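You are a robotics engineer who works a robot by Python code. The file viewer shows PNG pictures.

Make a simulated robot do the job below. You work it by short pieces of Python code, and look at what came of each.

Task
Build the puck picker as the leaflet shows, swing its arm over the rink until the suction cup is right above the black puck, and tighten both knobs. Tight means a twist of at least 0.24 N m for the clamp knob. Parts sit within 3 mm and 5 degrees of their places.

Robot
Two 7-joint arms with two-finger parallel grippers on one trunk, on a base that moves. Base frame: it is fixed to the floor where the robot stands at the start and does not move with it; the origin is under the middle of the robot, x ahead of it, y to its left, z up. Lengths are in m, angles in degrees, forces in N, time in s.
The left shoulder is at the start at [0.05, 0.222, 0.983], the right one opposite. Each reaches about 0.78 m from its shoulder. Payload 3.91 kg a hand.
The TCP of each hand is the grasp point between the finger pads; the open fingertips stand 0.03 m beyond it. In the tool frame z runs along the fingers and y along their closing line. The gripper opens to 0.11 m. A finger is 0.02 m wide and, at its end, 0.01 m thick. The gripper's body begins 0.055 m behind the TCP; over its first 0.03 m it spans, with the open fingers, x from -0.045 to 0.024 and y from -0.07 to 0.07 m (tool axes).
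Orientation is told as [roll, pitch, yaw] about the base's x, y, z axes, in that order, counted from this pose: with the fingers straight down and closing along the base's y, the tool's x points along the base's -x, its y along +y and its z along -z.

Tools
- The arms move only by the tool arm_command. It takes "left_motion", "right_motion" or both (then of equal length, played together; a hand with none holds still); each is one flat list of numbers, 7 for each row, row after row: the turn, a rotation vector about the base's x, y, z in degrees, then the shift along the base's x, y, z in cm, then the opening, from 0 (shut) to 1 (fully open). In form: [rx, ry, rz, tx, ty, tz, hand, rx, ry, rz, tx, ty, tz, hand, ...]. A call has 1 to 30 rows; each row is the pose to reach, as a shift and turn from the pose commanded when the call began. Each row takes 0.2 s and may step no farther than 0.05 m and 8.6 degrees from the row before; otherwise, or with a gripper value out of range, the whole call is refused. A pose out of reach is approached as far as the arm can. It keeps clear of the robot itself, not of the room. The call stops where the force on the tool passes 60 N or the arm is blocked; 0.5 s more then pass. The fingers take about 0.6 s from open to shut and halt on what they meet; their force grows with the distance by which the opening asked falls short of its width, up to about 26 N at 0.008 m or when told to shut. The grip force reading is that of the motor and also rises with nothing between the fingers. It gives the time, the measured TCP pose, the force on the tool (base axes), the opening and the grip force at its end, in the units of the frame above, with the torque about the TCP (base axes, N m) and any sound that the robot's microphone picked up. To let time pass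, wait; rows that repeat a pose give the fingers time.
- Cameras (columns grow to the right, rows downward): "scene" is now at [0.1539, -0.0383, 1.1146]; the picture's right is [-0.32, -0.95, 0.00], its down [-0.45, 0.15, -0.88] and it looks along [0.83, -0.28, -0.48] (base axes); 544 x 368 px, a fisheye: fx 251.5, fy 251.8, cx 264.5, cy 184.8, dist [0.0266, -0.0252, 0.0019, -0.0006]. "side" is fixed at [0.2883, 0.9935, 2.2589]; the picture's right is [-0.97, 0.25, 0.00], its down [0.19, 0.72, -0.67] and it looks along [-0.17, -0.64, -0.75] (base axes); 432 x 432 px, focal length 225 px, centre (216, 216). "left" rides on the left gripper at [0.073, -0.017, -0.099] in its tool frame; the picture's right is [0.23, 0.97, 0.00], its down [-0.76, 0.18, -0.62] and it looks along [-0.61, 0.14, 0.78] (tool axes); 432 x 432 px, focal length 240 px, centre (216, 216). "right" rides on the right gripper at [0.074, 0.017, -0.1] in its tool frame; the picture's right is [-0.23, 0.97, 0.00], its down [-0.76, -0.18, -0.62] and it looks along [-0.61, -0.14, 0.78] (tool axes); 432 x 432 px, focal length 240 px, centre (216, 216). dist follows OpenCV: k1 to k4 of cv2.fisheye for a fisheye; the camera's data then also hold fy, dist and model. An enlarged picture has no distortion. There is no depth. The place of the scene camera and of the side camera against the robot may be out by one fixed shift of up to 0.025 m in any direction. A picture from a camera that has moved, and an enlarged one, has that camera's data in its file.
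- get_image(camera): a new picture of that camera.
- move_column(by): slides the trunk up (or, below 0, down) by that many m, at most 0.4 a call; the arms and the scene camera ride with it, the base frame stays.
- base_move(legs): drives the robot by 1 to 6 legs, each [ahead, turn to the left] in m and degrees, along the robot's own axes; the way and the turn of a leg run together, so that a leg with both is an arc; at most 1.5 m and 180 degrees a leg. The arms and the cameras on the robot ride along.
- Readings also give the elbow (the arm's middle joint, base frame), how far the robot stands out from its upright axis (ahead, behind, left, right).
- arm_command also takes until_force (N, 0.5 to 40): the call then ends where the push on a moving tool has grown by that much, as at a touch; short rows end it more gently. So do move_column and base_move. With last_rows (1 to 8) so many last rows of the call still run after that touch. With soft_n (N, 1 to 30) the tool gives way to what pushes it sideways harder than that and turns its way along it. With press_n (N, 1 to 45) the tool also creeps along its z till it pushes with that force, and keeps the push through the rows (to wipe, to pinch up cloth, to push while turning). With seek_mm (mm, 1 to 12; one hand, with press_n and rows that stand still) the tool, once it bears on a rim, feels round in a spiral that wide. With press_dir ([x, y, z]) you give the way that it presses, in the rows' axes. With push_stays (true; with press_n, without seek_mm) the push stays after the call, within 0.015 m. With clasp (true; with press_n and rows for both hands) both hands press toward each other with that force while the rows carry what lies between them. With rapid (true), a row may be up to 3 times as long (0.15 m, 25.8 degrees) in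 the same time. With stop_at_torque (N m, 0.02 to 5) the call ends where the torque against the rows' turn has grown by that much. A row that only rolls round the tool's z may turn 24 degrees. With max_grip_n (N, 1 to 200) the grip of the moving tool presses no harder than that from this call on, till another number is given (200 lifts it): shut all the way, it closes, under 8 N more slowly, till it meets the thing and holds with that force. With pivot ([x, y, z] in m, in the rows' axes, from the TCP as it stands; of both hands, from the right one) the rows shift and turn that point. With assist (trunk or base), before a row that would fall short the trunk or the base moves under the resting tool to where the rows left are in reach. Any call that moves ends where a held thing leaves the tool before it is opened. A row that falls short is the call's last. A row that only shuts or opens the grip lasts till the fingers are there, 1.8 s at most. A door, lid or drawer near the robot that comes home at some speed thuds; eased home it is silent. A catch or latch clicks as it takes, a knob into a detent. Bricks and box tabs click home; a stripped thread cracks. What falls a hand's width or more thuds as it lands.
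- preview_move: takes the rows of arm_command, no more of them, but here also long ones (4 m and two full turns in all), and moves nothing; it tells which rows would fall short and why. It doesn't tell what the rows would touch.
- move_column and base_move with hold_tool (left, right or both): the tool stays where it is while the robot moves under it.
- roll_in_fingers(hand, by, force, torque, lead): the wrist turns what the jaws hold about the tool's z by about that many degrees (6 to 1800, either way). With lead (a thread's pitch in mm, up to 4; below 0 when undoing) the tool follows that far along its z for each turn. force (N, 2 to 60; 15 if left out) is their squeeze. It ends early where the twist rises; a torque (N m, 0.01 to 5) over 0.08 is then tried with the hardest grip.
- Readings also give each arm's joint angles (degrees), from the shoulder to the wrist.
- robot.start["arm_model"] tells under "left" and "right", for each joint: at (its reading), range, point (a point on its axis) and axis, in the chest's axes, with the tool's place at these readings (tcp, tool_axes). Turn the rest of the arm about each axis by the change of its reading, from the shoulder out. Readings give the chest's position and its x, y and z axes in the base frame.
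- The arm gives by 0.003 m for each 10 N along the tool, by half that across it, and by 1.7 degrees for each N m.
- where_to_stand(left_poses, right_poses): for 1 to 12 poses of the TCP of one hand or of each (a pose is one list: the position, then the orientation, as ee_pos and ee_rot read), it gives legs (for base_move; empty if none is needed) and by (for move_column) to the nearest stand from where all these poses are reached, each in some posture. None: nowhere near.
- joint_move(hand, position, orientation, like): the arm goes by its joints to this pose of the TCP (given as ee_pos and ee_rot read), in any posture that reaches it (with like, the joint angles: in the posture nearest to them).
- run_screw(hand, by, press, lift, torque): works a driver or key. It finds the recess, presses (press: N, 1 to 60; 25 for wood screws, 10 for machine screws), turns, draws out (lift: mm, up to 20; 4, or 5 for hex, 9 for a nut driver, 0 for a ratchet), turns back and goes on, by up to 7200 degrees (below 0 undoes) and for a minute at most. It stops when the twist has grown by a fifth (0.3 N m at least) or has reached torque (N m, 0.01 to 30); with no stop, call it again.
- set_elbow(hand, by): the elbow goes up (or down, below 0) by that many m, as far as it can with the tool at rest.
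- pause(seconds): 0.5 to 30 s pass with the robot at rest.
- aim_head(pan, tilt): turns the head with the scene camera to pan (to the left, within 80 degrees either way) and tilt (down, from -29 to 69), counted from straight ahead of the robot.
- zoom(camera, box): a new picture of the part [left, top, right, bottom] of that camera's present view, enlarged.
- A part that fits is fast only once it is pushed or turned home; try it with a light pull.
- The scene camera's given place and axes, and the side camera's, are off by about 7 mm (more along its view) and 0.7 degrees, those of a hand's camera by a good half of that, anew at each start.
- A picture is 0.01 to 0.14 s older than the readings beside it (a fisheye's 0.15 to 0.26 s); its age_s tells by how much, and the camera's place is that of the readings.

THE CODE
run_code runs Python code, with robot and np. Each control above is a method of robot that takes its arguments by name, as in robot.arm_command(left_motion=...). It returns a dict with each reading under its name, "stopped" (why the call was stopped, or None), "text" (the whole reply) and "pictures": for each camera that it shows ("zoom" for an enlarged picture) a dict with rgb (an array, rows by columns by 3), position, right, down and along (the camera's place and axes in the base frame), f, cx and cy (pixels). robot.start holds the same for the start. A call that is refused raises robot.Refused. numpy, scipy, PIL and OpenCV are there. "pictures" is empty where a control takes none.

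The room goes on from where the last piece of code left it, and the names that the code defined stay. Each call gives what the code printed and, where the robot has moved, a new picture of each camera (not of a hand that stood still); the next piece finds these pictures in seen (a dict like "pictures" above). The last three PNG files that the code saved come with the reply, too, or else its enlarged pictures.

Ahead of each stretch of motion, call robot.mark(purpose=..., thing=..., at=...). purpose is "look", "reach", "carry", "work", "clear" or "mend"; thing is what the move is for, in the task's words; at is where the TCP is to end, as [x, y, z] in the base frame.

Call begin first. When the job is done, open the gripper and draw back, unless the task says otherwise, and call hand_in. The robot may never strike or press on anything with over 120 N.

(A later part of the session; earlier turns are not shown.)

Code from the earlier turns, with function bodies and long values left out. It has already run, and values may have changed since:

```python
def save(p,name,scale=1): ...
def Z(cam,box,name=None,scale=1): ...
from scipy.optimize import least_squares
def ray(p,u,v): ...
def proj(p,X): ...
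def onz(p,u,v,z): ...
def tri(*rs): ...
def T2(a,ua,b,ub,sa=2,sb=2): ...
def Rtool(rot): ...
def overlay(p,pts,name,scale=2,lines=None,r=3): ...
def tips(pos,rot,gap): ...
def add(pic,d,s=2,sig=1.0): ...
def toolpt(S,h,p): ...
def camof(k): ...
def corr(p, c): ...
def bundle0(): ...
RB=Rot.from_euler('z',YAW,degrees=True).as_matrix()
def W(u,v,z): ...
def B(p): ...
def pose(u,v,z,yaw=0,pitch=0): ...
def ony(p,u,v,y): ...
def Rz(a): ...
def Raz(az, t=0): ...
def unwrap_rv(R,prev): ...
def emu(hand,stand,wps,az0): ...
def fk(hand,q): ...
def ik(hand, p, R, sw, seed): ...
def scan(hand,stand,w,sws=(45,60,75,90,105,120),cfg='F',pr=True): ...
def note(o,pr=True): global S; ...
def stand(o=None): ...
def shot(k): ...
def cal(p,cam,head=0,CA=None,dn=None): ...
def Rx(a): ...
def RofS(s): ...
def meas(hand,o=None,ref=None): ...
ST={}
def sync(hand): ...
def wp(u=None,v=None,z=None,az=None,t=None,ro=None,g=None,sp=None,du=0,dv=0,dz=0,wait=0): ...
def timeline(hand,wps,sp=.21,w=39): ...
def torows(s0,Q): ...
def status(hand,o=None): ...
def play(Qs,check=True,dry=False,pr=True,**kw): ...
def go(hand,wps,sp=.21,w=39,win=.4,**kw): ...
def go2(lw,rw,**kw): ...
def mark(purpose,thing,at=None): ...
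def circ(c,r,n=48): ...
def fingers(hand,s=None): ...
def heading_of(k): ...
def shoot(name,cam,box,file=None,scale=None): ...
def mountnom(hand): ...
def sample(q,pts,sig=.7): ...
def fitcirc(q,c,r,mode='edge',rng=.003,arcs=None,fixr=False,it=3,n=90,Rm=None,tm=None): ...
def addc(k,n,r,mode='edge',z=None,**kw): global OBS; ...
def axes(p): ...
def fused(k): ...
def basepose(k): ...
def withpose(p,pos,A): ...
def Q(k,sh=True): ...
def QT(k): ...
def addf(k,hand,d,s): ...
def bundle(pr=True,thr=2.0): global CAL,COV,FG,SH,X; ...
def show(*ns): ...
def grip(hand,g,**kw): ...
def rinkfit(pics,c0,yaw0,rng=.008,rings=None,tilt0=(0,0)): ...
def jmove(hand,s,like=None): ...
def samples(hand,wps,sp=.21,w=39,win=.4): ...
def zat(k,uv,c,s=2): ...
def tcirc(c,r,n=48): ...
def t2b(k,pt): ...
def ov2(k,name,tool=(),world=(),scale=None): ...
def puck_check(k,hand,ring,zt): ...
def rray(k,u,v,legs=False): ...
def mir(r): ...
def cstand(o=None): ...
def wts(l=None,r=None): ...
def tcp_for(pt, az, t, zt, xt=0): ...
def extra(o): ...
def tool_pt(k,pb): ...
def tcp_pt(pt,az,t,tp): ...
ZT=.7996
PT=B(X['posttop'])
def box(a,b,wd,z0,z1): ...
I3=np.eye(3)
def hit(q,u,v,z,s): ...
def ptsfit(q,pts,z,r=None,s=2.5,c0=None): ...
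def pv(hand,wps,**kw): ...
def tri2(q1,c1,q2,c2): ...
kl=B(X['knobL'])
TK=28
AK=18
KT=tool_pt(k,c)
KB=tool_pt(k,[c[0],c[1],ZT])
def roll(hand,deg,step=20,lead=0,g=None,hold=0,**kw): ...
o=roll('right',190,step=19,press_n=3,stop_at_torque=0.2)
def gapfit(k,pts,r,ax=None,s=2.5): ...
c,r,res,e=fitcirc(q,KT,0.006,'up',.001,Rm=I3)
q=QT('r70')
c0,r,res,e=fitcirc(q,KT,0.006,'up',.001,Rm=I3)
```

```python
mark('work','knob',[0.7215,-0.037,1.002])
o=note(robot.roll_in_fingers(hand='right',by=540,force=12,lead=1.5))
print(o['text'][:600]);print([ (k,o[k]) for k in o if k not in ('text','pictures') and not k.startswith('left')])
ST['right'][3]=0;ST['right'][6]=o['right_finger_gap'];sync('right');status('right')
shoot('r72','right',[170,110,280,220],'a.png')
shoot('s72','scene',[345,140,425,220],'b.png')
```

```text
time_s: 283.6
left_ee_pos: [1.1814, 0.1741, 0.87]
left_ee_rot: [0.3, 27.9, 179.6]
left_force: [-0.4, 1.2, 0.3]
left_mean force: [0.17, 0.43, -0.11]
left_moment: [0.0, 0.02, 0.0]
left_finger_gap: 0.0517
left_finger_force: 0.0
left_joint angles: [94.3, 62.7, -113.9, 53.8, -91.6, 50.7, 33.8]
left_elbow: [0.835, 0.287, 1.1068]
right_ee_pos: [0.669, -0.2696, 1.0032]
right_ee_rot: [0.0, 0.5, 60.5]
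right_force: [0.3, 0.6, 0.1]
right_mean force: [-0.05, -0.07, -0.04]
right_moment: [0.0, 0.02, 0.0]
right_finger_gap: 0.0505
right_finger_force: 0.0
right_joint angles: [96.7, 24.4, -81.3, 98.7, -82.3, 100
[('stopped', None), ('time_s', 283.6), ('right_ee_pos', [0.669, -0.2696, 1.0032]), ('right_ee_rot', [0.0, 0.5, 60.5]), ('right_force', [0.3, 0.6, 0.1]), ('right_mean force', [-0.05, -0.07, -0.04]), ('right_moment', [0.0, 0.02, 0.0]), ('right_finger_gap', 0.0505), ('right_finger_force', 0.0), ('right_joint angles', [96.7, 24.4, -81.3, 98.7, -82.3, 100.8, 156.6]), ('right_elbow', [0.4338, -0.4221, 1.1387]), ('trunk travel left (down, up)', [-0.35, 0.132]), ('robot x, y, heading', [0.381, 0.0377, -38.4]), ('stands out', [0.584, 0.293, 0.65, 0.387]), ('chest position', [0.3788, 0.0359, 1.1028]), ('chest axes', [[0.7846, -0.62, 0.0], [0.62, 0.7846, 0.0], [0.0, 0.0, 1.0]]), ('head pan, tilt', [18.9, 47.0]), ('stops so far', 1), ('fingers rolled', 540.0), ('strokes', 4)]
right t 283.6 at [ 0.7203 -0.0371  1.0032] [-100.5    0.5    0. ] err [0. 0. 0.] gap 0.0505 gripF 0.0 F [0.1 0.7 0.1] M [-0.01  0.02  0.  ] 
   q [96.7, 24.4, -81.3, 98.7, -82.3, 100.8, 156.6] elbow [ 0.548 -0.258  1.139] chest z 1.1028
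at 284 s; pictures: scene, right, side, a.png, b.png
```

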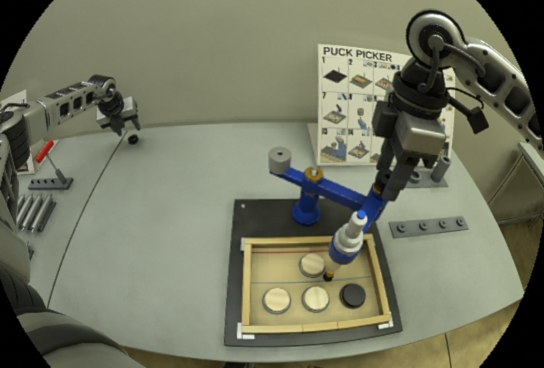

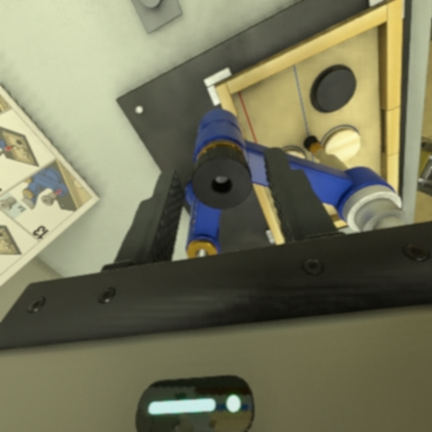

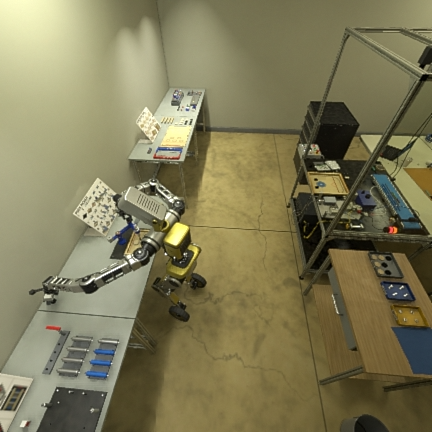

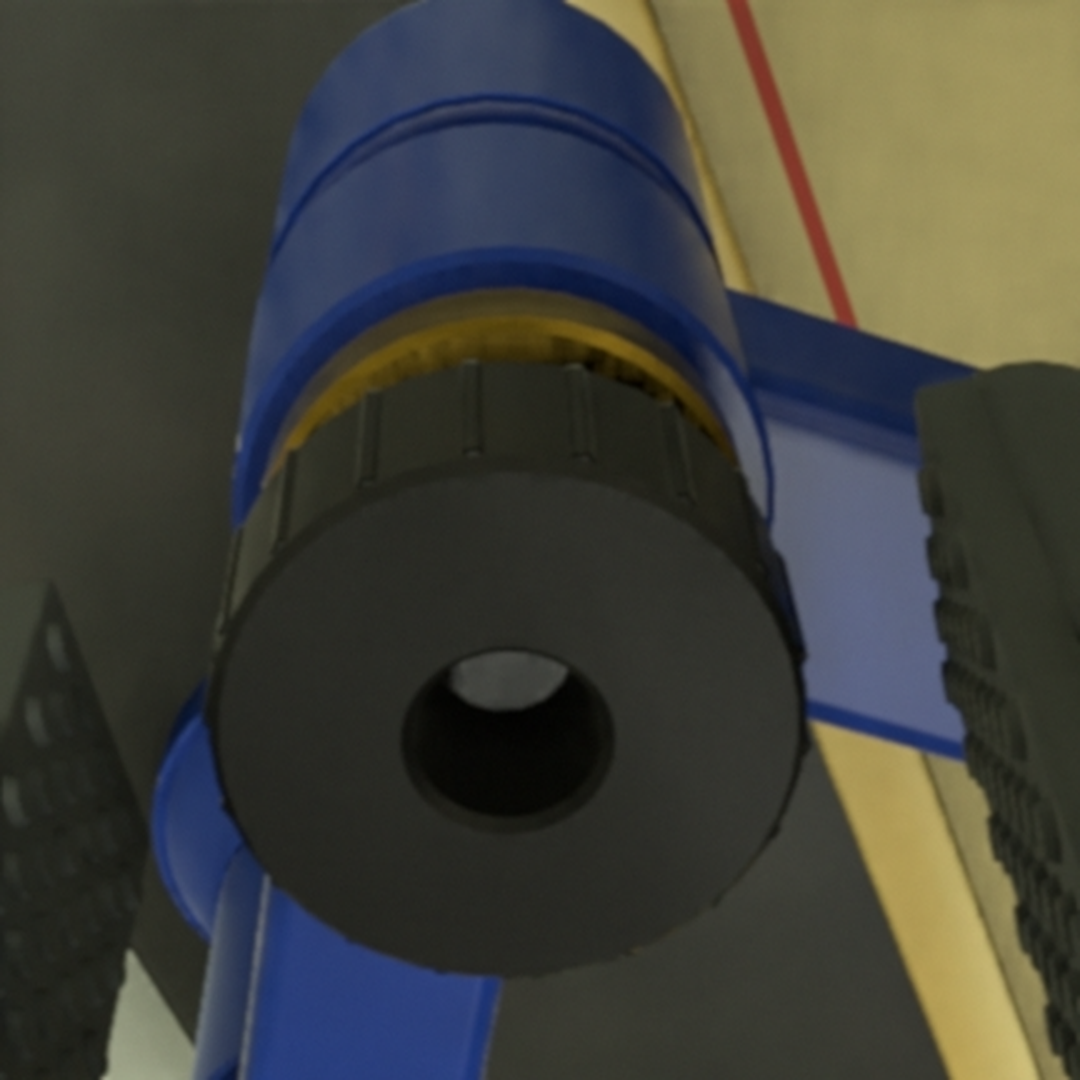

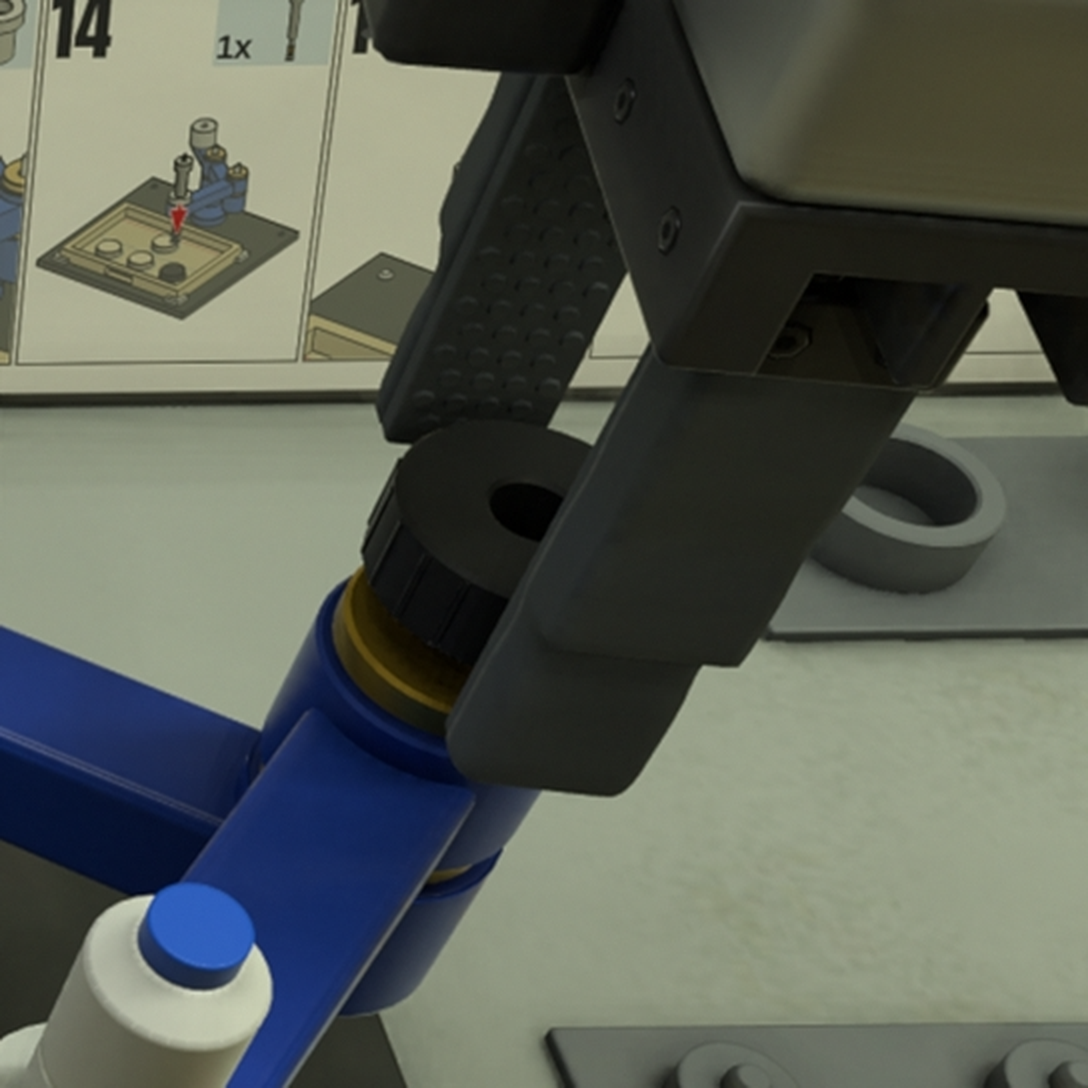

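```python
print(o['text'][-700:])
q=QT('r72')
for z in [0.0132,0.0142,0.0152]:
    c,r,res,e=fitcirc(q,[0.0008,0,z],0.006,'up',.001,Rm=I3);print(c.round(5),r,res)
c,r,res,e=fitcirc(q,[0.0008,0,0.0142],0.006,'up',.001,Rm=I3)
print('washer top edge',gapfit('r72',[(283,452),(325,388),(392,340),(460,319),(520,315),(600,332),(670,375),(715,430)],.016,c))
print('stud top',gapfit('r72',[(450,678),(468,700),(507,712),(548,700),(568,672)],.004,c))
```

```text
-91.6, 50.7, 33.8]
left_elbow: [0.835, 0.287, 1.1068]
right_ee_pos: [0.669, -0.2696, 1.0032]
right_ee_rot: [0.0, 0.5, 60.5]
right_force: [0.3, 0.6, 0.1]
right_mean force: [-0.05, -0.07, -0.04]
right_moment: [0.0, 0.02, 0.0]
right_finger_gap: 0.0505
right_finger_force: 0.0
right_joint angles: [96.7, 24.4, -81.3, 98.7, -82.3, 100.8, 156.6]
right_elbow: [0.4338, -0.4221, 1.1387]
trunk travel left (down, up): [-0.35, 0.132]
robot x, y, heading: [0.381, 0.0377, -38.4]
stands out: [0.584, 0.293, 0.65, 0.387]
chest position: [0.3788, 0.0359, 1.1028]
chest axes: [[0.7846, -0.62, 0.0], [0.62, 0.7846, 0.0], [0.0, 0.0, 1.0]]
head pan, tilt: [18.9, 47.0]
stops so far: 1
fingers rolled: 540.0
strokes: 4
[0.0016 0.0003 0.0132] 0.005985722646455309 0.08321053478246723
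[0.001  0.0002 0.0142] 0.006038575448044028 0.083228919954922
[0.0004 0.0001 0.0152] 0.006091695467359604 0.08517333186800749
washer top edge (array([0.0358, 0.0001]), np.float64(0.45))
stud top (array([0.0243, 0.0003]), np.float64(0.16))
at 284 s; pictures: none, as the robot has not moved
```

```python
mark('clear','knob',[0.64,-0.13,1.08])
go('right',[wp(z=1.05),wp(0.64,-0.13,1.08,-70,0,0,g=0.04)])
shoot('l73','left',[170,145,255,230],'a.png')
shoot('s73','scene',[290,140,410,260],'b.png')
k='l73';q=Q(k)
c,r,res,e=fitcirc(q,[kl[0],kl[1],0.8196],0.017,'up',.004);print(c.round(4),r,res)
c1,r,res,e=fitcirc(q,c,0.006,'up',.001);print(c1.round(4),r,res)
err=B(fused(k)[0])-ST['left'][:3];print(err.round(4))
```

```text
right t 285.5 at [ 0.6401 -0.1289  1.0794] [-69.9  -0.1   0.1] err [ 0.1  1.1 -0.6] gap 0.0406 gripF 0.1 F [-1.3 -0.2  0.6] M [ 0.03 -0.02 -0.02] 
   q [111.3, 46.4, -82.6, 110.7, -67.3, 105.3, 119.1] elbow [ 0.447 -0.327  1.185] chest z 1.1038
[1.0682 0.5497 0.8196] 0.01698689883301294 0.03689869421480245
[1.0682 0.5492 0.8196] 0.005819359081304549 0.09189540841582616
[-0.0005  0.0007  0.0008]
at 286 s; pictures: scene, right, side, a.png, b.png
```

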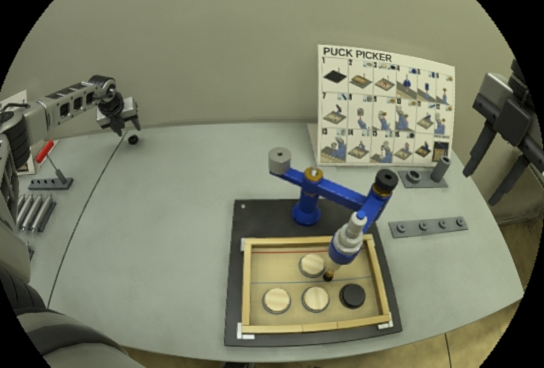

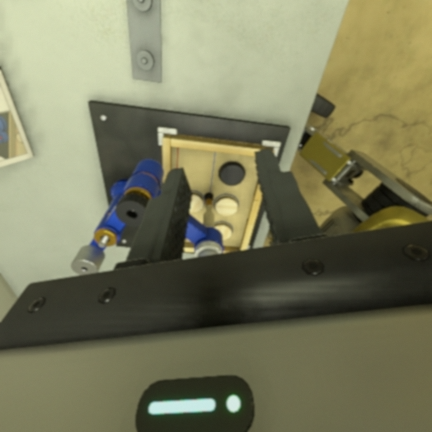

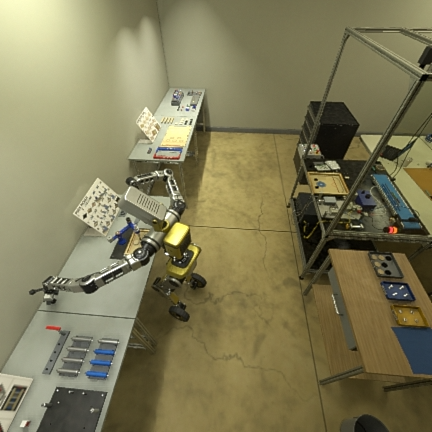

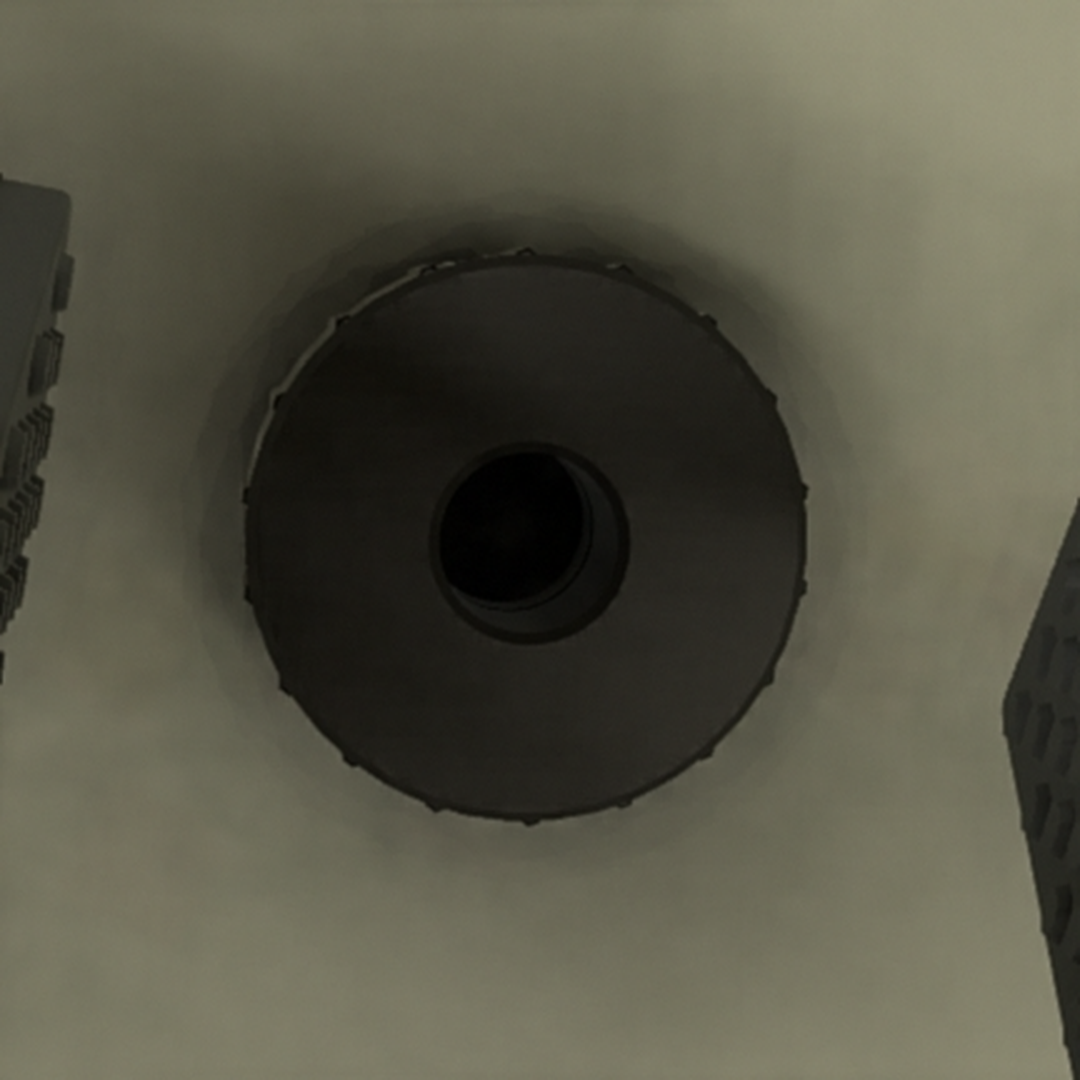

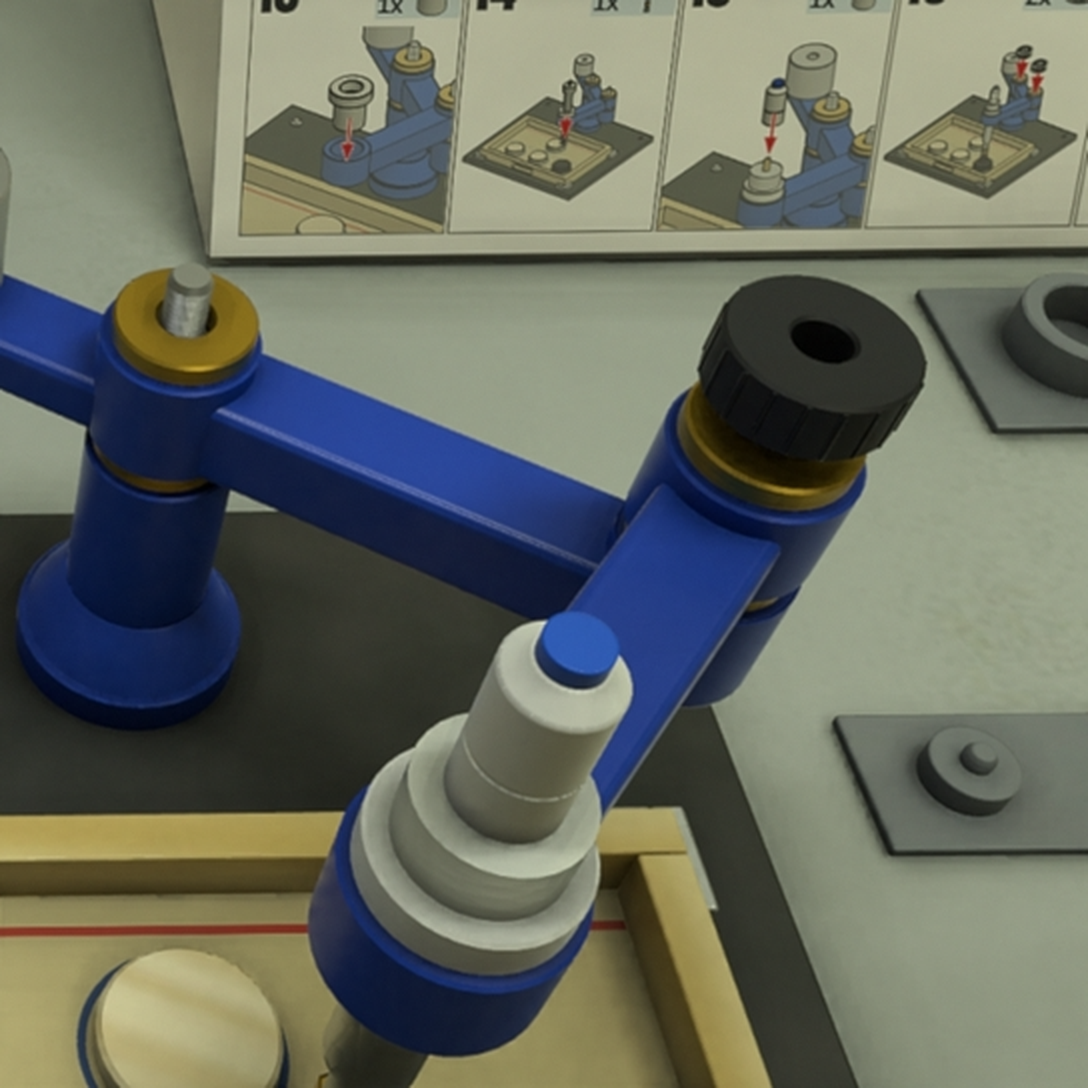

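```python
gp=np.array([1.0611+.0003,0.5472-.0004,0.8342])
mark('reach','knob',gp)
go('left',[wp(*gp,sp=.08)])
grip('left',0)
shoot('l74','left',[170,145,255,230],'a.png')
k='l74';q=Q(k)
c,r,res,e=fitcirc(q,[1.0682,0.5495,0.8196],0.017,'up',.003,arcs=[(-30,60),(150,240)],fixr=True);print(c.round(4),r,res)
c1,r,res,e=fitcirc(q,c,0.006,'up',.001);print(c1.round(4),r,res)
KT=tool_pt(k,c1);KB=tool_pt(k,[c1[0],c1[1],ZT]);print(KT.round(4),KB.round(4))
hov=tcp_pt(PT+np.array([0,0,.007]),AK,TK,KB);print(hov)
path=[wp(dz=.05),wp(0.90,0.28,1.0),wp(hov[0]+.002,hov[1]+.02,1.005),wp(hov[0],hov[1],1.0),wp(*hov,sp=.1)]
pv('left',path+[wp(dz=-.014),wp(PT[0],PT[1],0.972,80,0)])
```

```text
left t 286.8 at [1.0626 0.5479 0.8349] [18.6 27.9 -0.3] err [1.2 1.1 0.7] gap 0.0517 gripF 0.1 F [ 0.1  0.1 -0.3] M [-0.04  0.01  0.02] 
   q [88.8, 60.6, -113.5, 50.7, -90.0, 46.2, 33.7] elbow [0.702 0.534 1.092] chest z 1.1038
left t 287.4 at [1.0626 0.5478 0.835 ] [18.5 27.9 -0.3] err [1.2 1.  0.8] gap 0.0323 gripF 25.6 F [ 0.1 -0.4 -0.4] M [ 0.   -0.04 -0.05] 
   q [88.8, 60.6, -113.5, 50.7, -90.0, 46.2, 33.7] elbow [0.702 0.534 1.092] chest z 1.1038
[1.0691 0.5503 0.8196] 0.017 0.05276401127367325
[1.069  0.5502 0.8196] 0.006087892339669614 0.021194828826346518
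[-0.0008 -0.0001  0.0165] [-0.0102 -0.0002  0.0341]
[0.7768 0.0579 0.9874]
27 every row is in reach
at 287 s; pictures: scene, left, side, a.png
```

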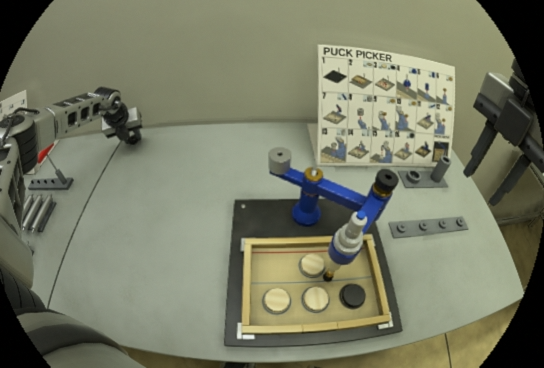

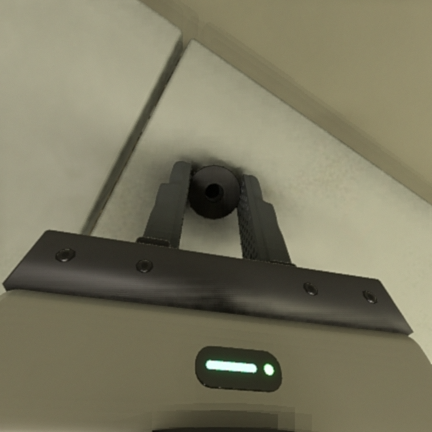

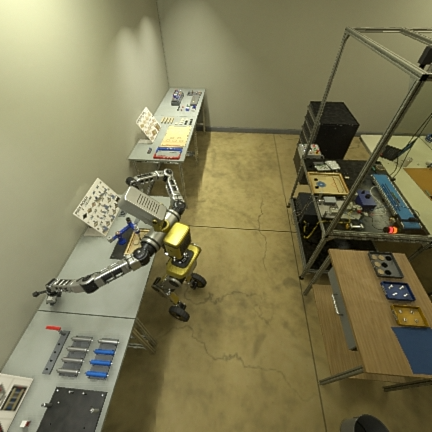

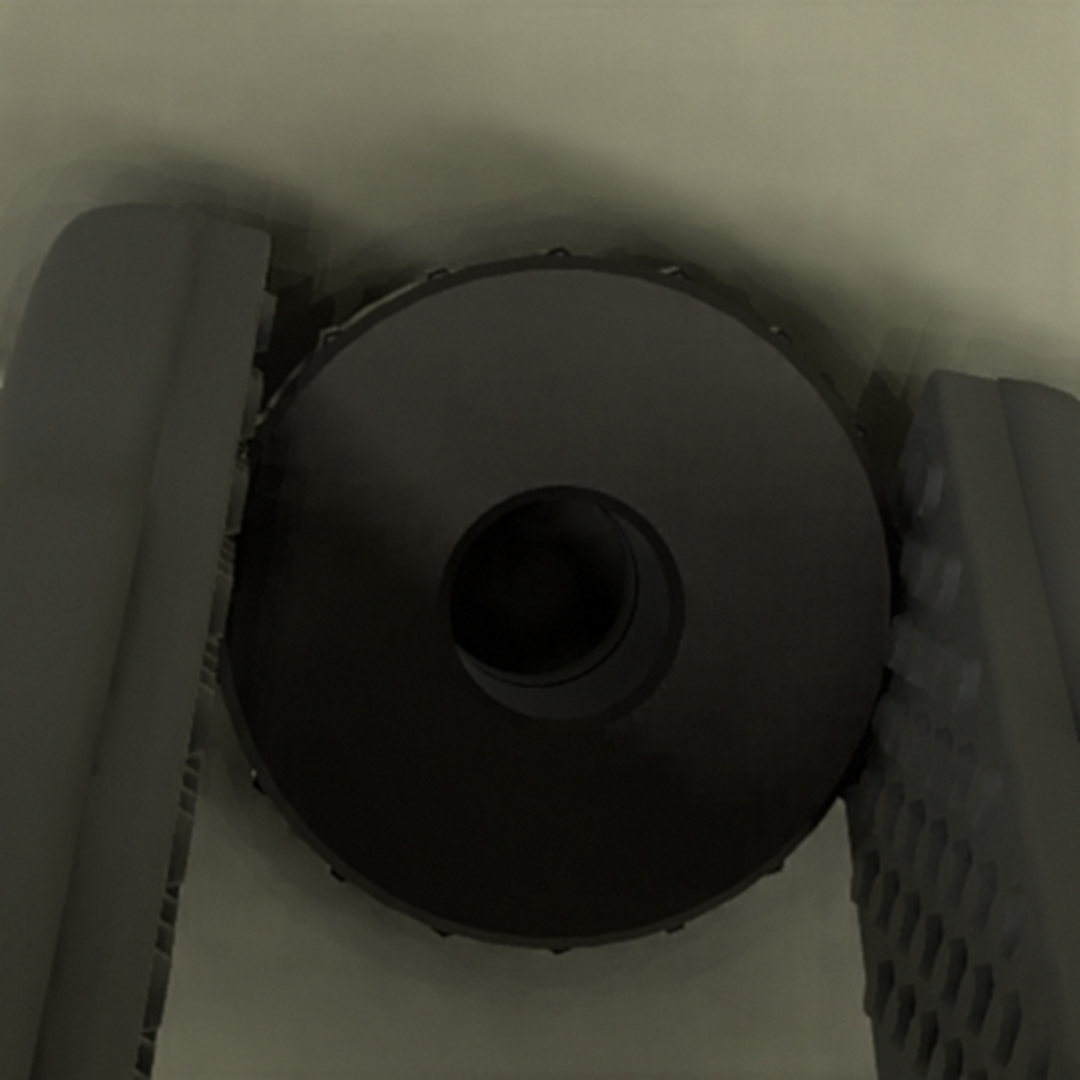

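```python
mark('carry','knob',hov-[0,0,.014])
go('left',path)
shoot('l75','left',[170,145,255,230],'a.png')
shoot('s75','scene',[280,130,360,210],'b.png')
```

```text
left t 291.4 at [0.7779 0.0587 0.9887] [18.7 27.8 -0.4] err [1.  0.8 1.3] gap 0.0323 gripF 25.2 F [-0.1 -1.  -0.2] M [ 0.03  0.03 -0.02] 
   q [111.7, 14.1, -102.7, 103.1, -94.2, 94.0, 124.1] elbow [0.745 0.308 1.207] chest z 1.1014
at 291 s; pictures: scene, left, side, a.png, b.png
```

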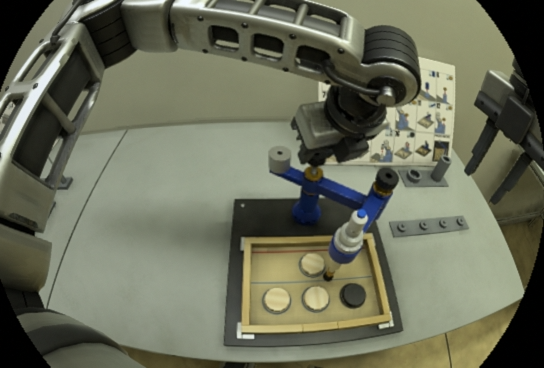

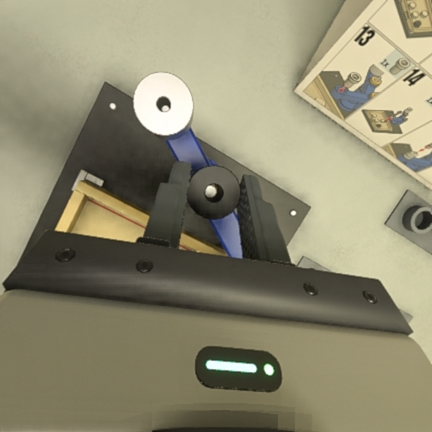

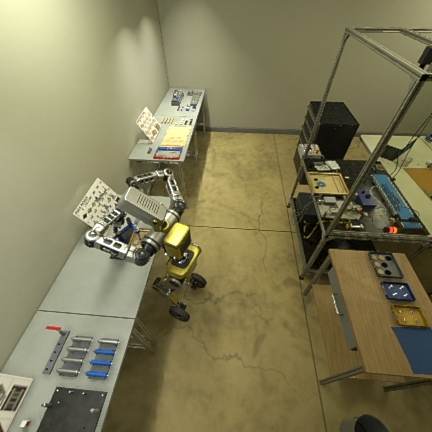

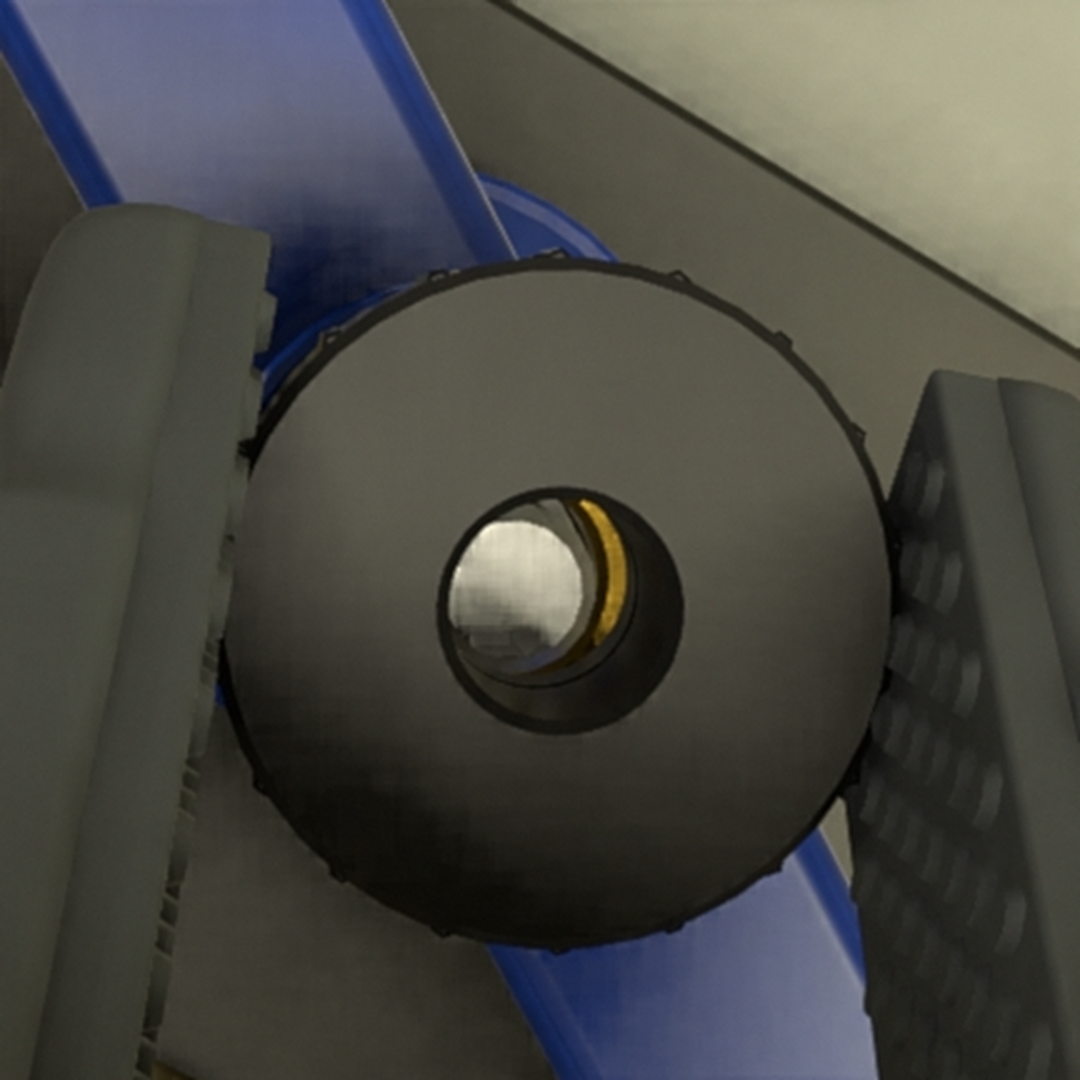

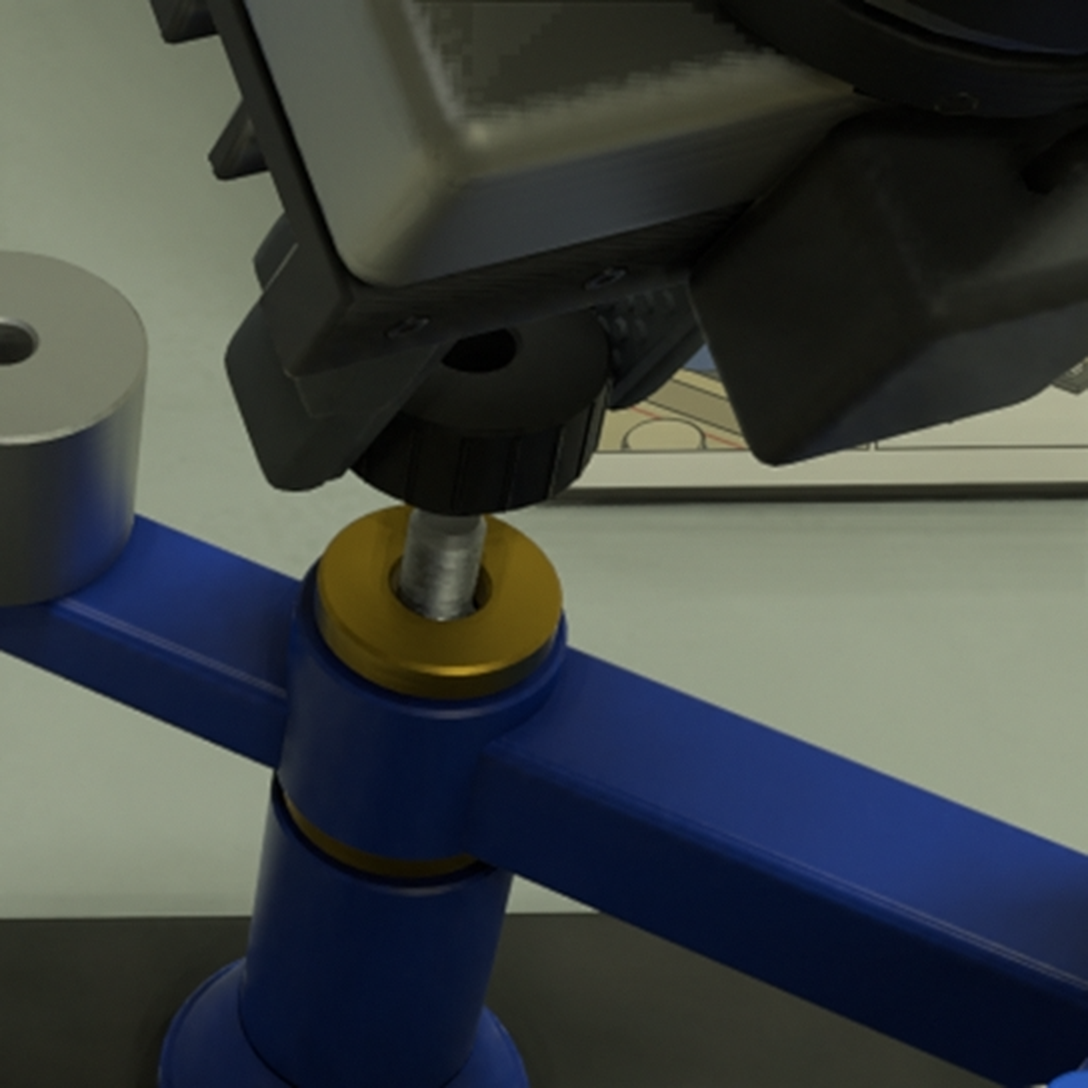

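```python
k='l75';q=Q(k)
kt=t2b(k,KT);kb=t2b(k,KB)
c1,r,res,e=fitcirc(q,kt,0.006,'up',.001);print('knob top',c1.round(4),r,res,kb.round(4))
print('bore bottom',ptsfit(q,[(590,500),(615,530),(627,575),(620,620),(590,655),(550,674),(510,676),(475,663)],kb[2]+.0007,c0=kb))
print('tip',ptsfit(q,[(452,575),(475,533),(510,519),(550,529),(575,560),(583,592),(570,630),(545,652)],PT[2],c0=PT))
```

```text
knob top [0.7841 0.0607 0.9735] 0.006079374186907422 0.008568211417578787 [0.7842 0.0606 0.9535]
bore bottom (array([0.7842, 0.0603, 0.0055]), np.float64(0.103))
tip (array([0.783 , 0.0595, 0.004 ]), np.float64(0.145))
at 291 s; pictures: none, as the robot has not moved
```

```python
o=go('left',[wp(du=-.0013,dv=-.0009,dz=-.003,sp=.02),wp(dz=-.0135,sp=.018)],until_force=5)
shoot('l76','left',[170,145,255,230],'a.png')
shoot('s76','scene',[280,130,360,210],'b.png')
print(t2b('l76',KB))
```

```text
>> stopped in row 7 (left hand): the force on the tool changed by as much as was asked; the commanded pose now lies on the row's line, as far along as the tool got []
left t 293.4 at [0.7767 0.0584 0.9753] [18.5 28.  -0.3] err [0. 0. 0.] gap 0.0323 gripF 26.1 F [1.2 0.1 0.6] M [ 0.07 -0.08 -0.01] 
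   q [110.4, 13.6, -103.7, 103.6, -95.6, 93.2, 125.3] elbow [0.743 0.31  1.198] chest z 1.1013
[0.7827 0.0608 0.9399]
at 293 s; pictures: scene, left, side, a.png, b.png
```

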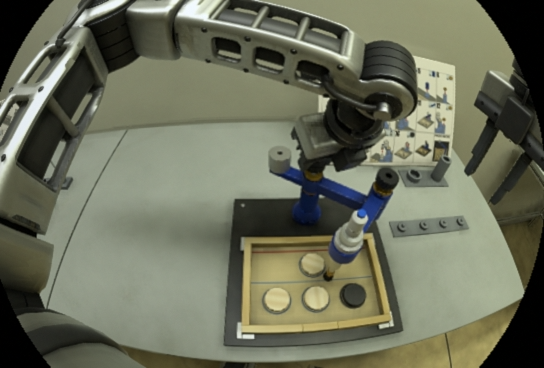

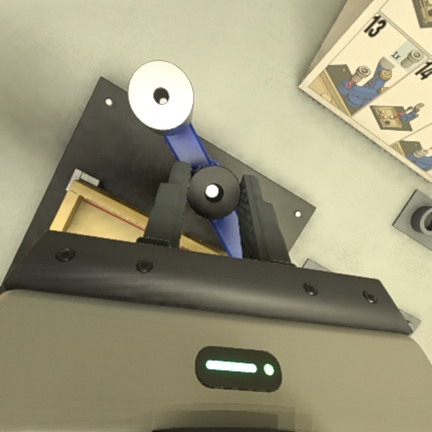

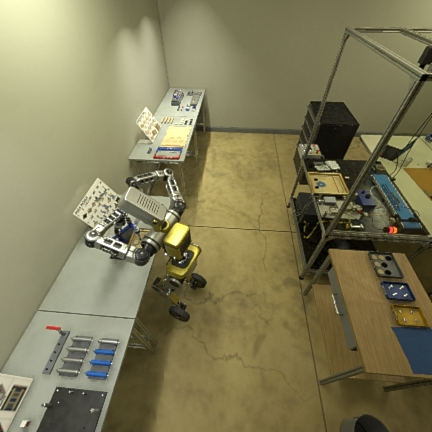

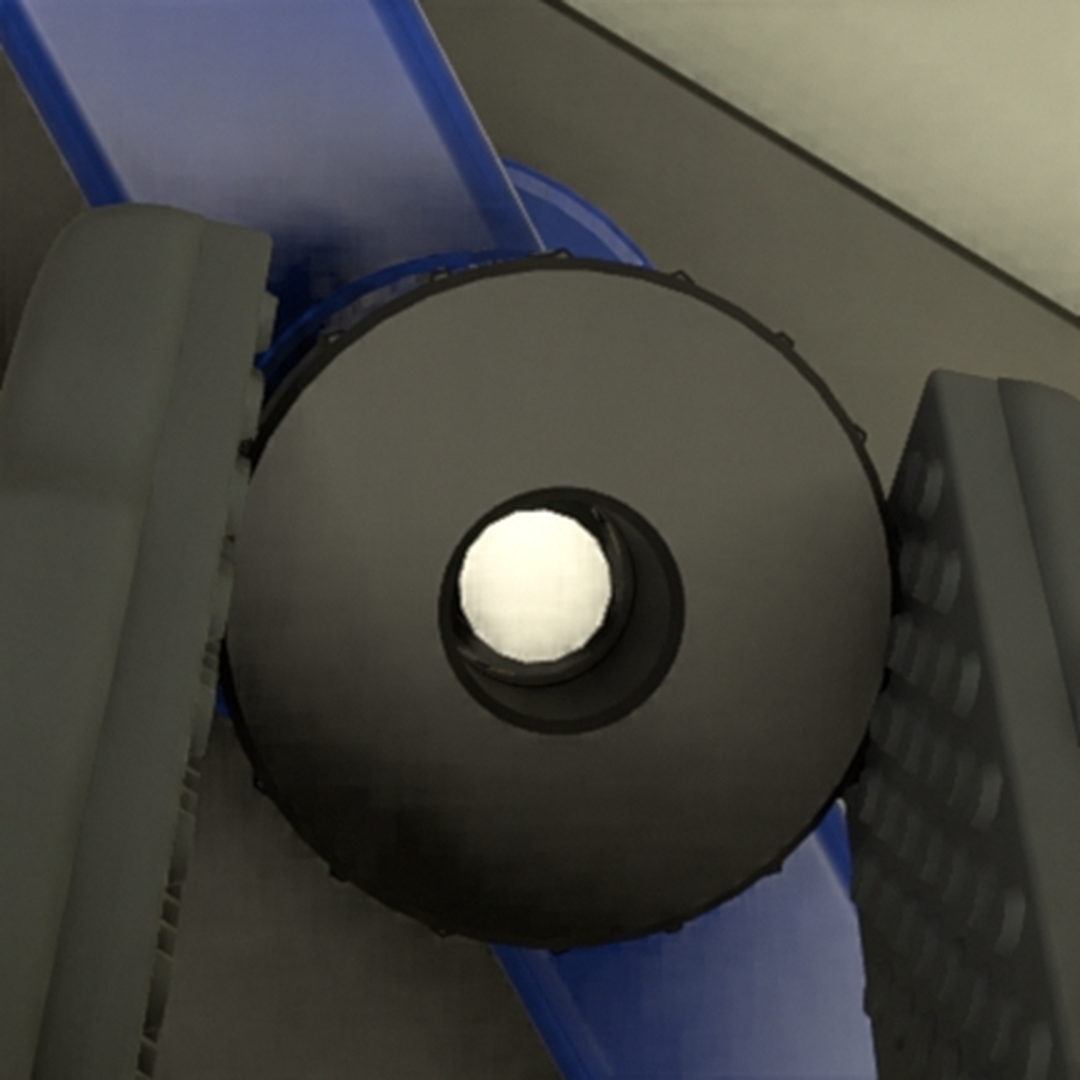

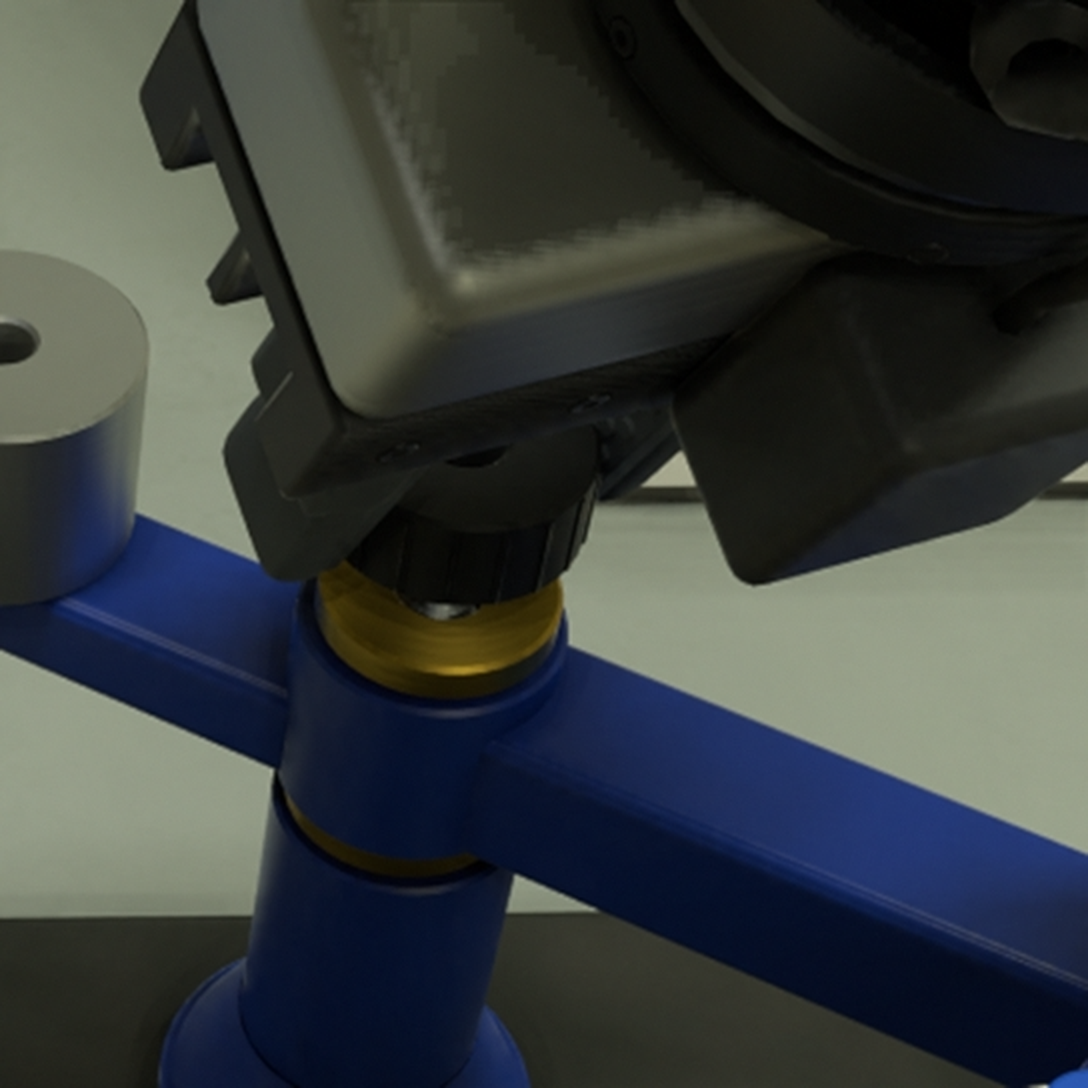

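```python
mark('reach','knob',[PT[0],PT[1],0.974])
grip('left',0.048)
go('left',[wp(0.7828,0.0600,0.9745,78,0,0)])
shoot('l77','left',[165,135,275,245],'a.png')
shoot('s77','scene',[280,130,360,210],'b.png')
```

```text
left t 294.0 at [0.7746 0.059  0.974 ] [18.5 28.  -0.3] err [-2.1  0.6 -1.3] gap 0.0481 gripF 0.0 F [ 0.3  0.2 -0.8] M [ 0.02 -0.02  0.01] 
   q [110.4, 13.7, -103.7, 104.0, -95.6, 93.3, 125.5] elbow [0.743 0.31  1.198] chest z 1.1013
left t 296.6 at [0.7811 0.0604 0.9738] [78.3  0.   0. ] err [-1.7  0.4 -0.7] gap 0.0481 gripF 0.0 F [0.1 0.7 0.4] M [-0.01  0.01 -0.03] 
   q [103.6, 22.0, -95.9, 92.9, -77.5, 88.6, 167.7] elbow [0.759 0.348 1.165] chest z 1.1014
at 297 s; pictures: scene, left, side, a.png, b.png
```

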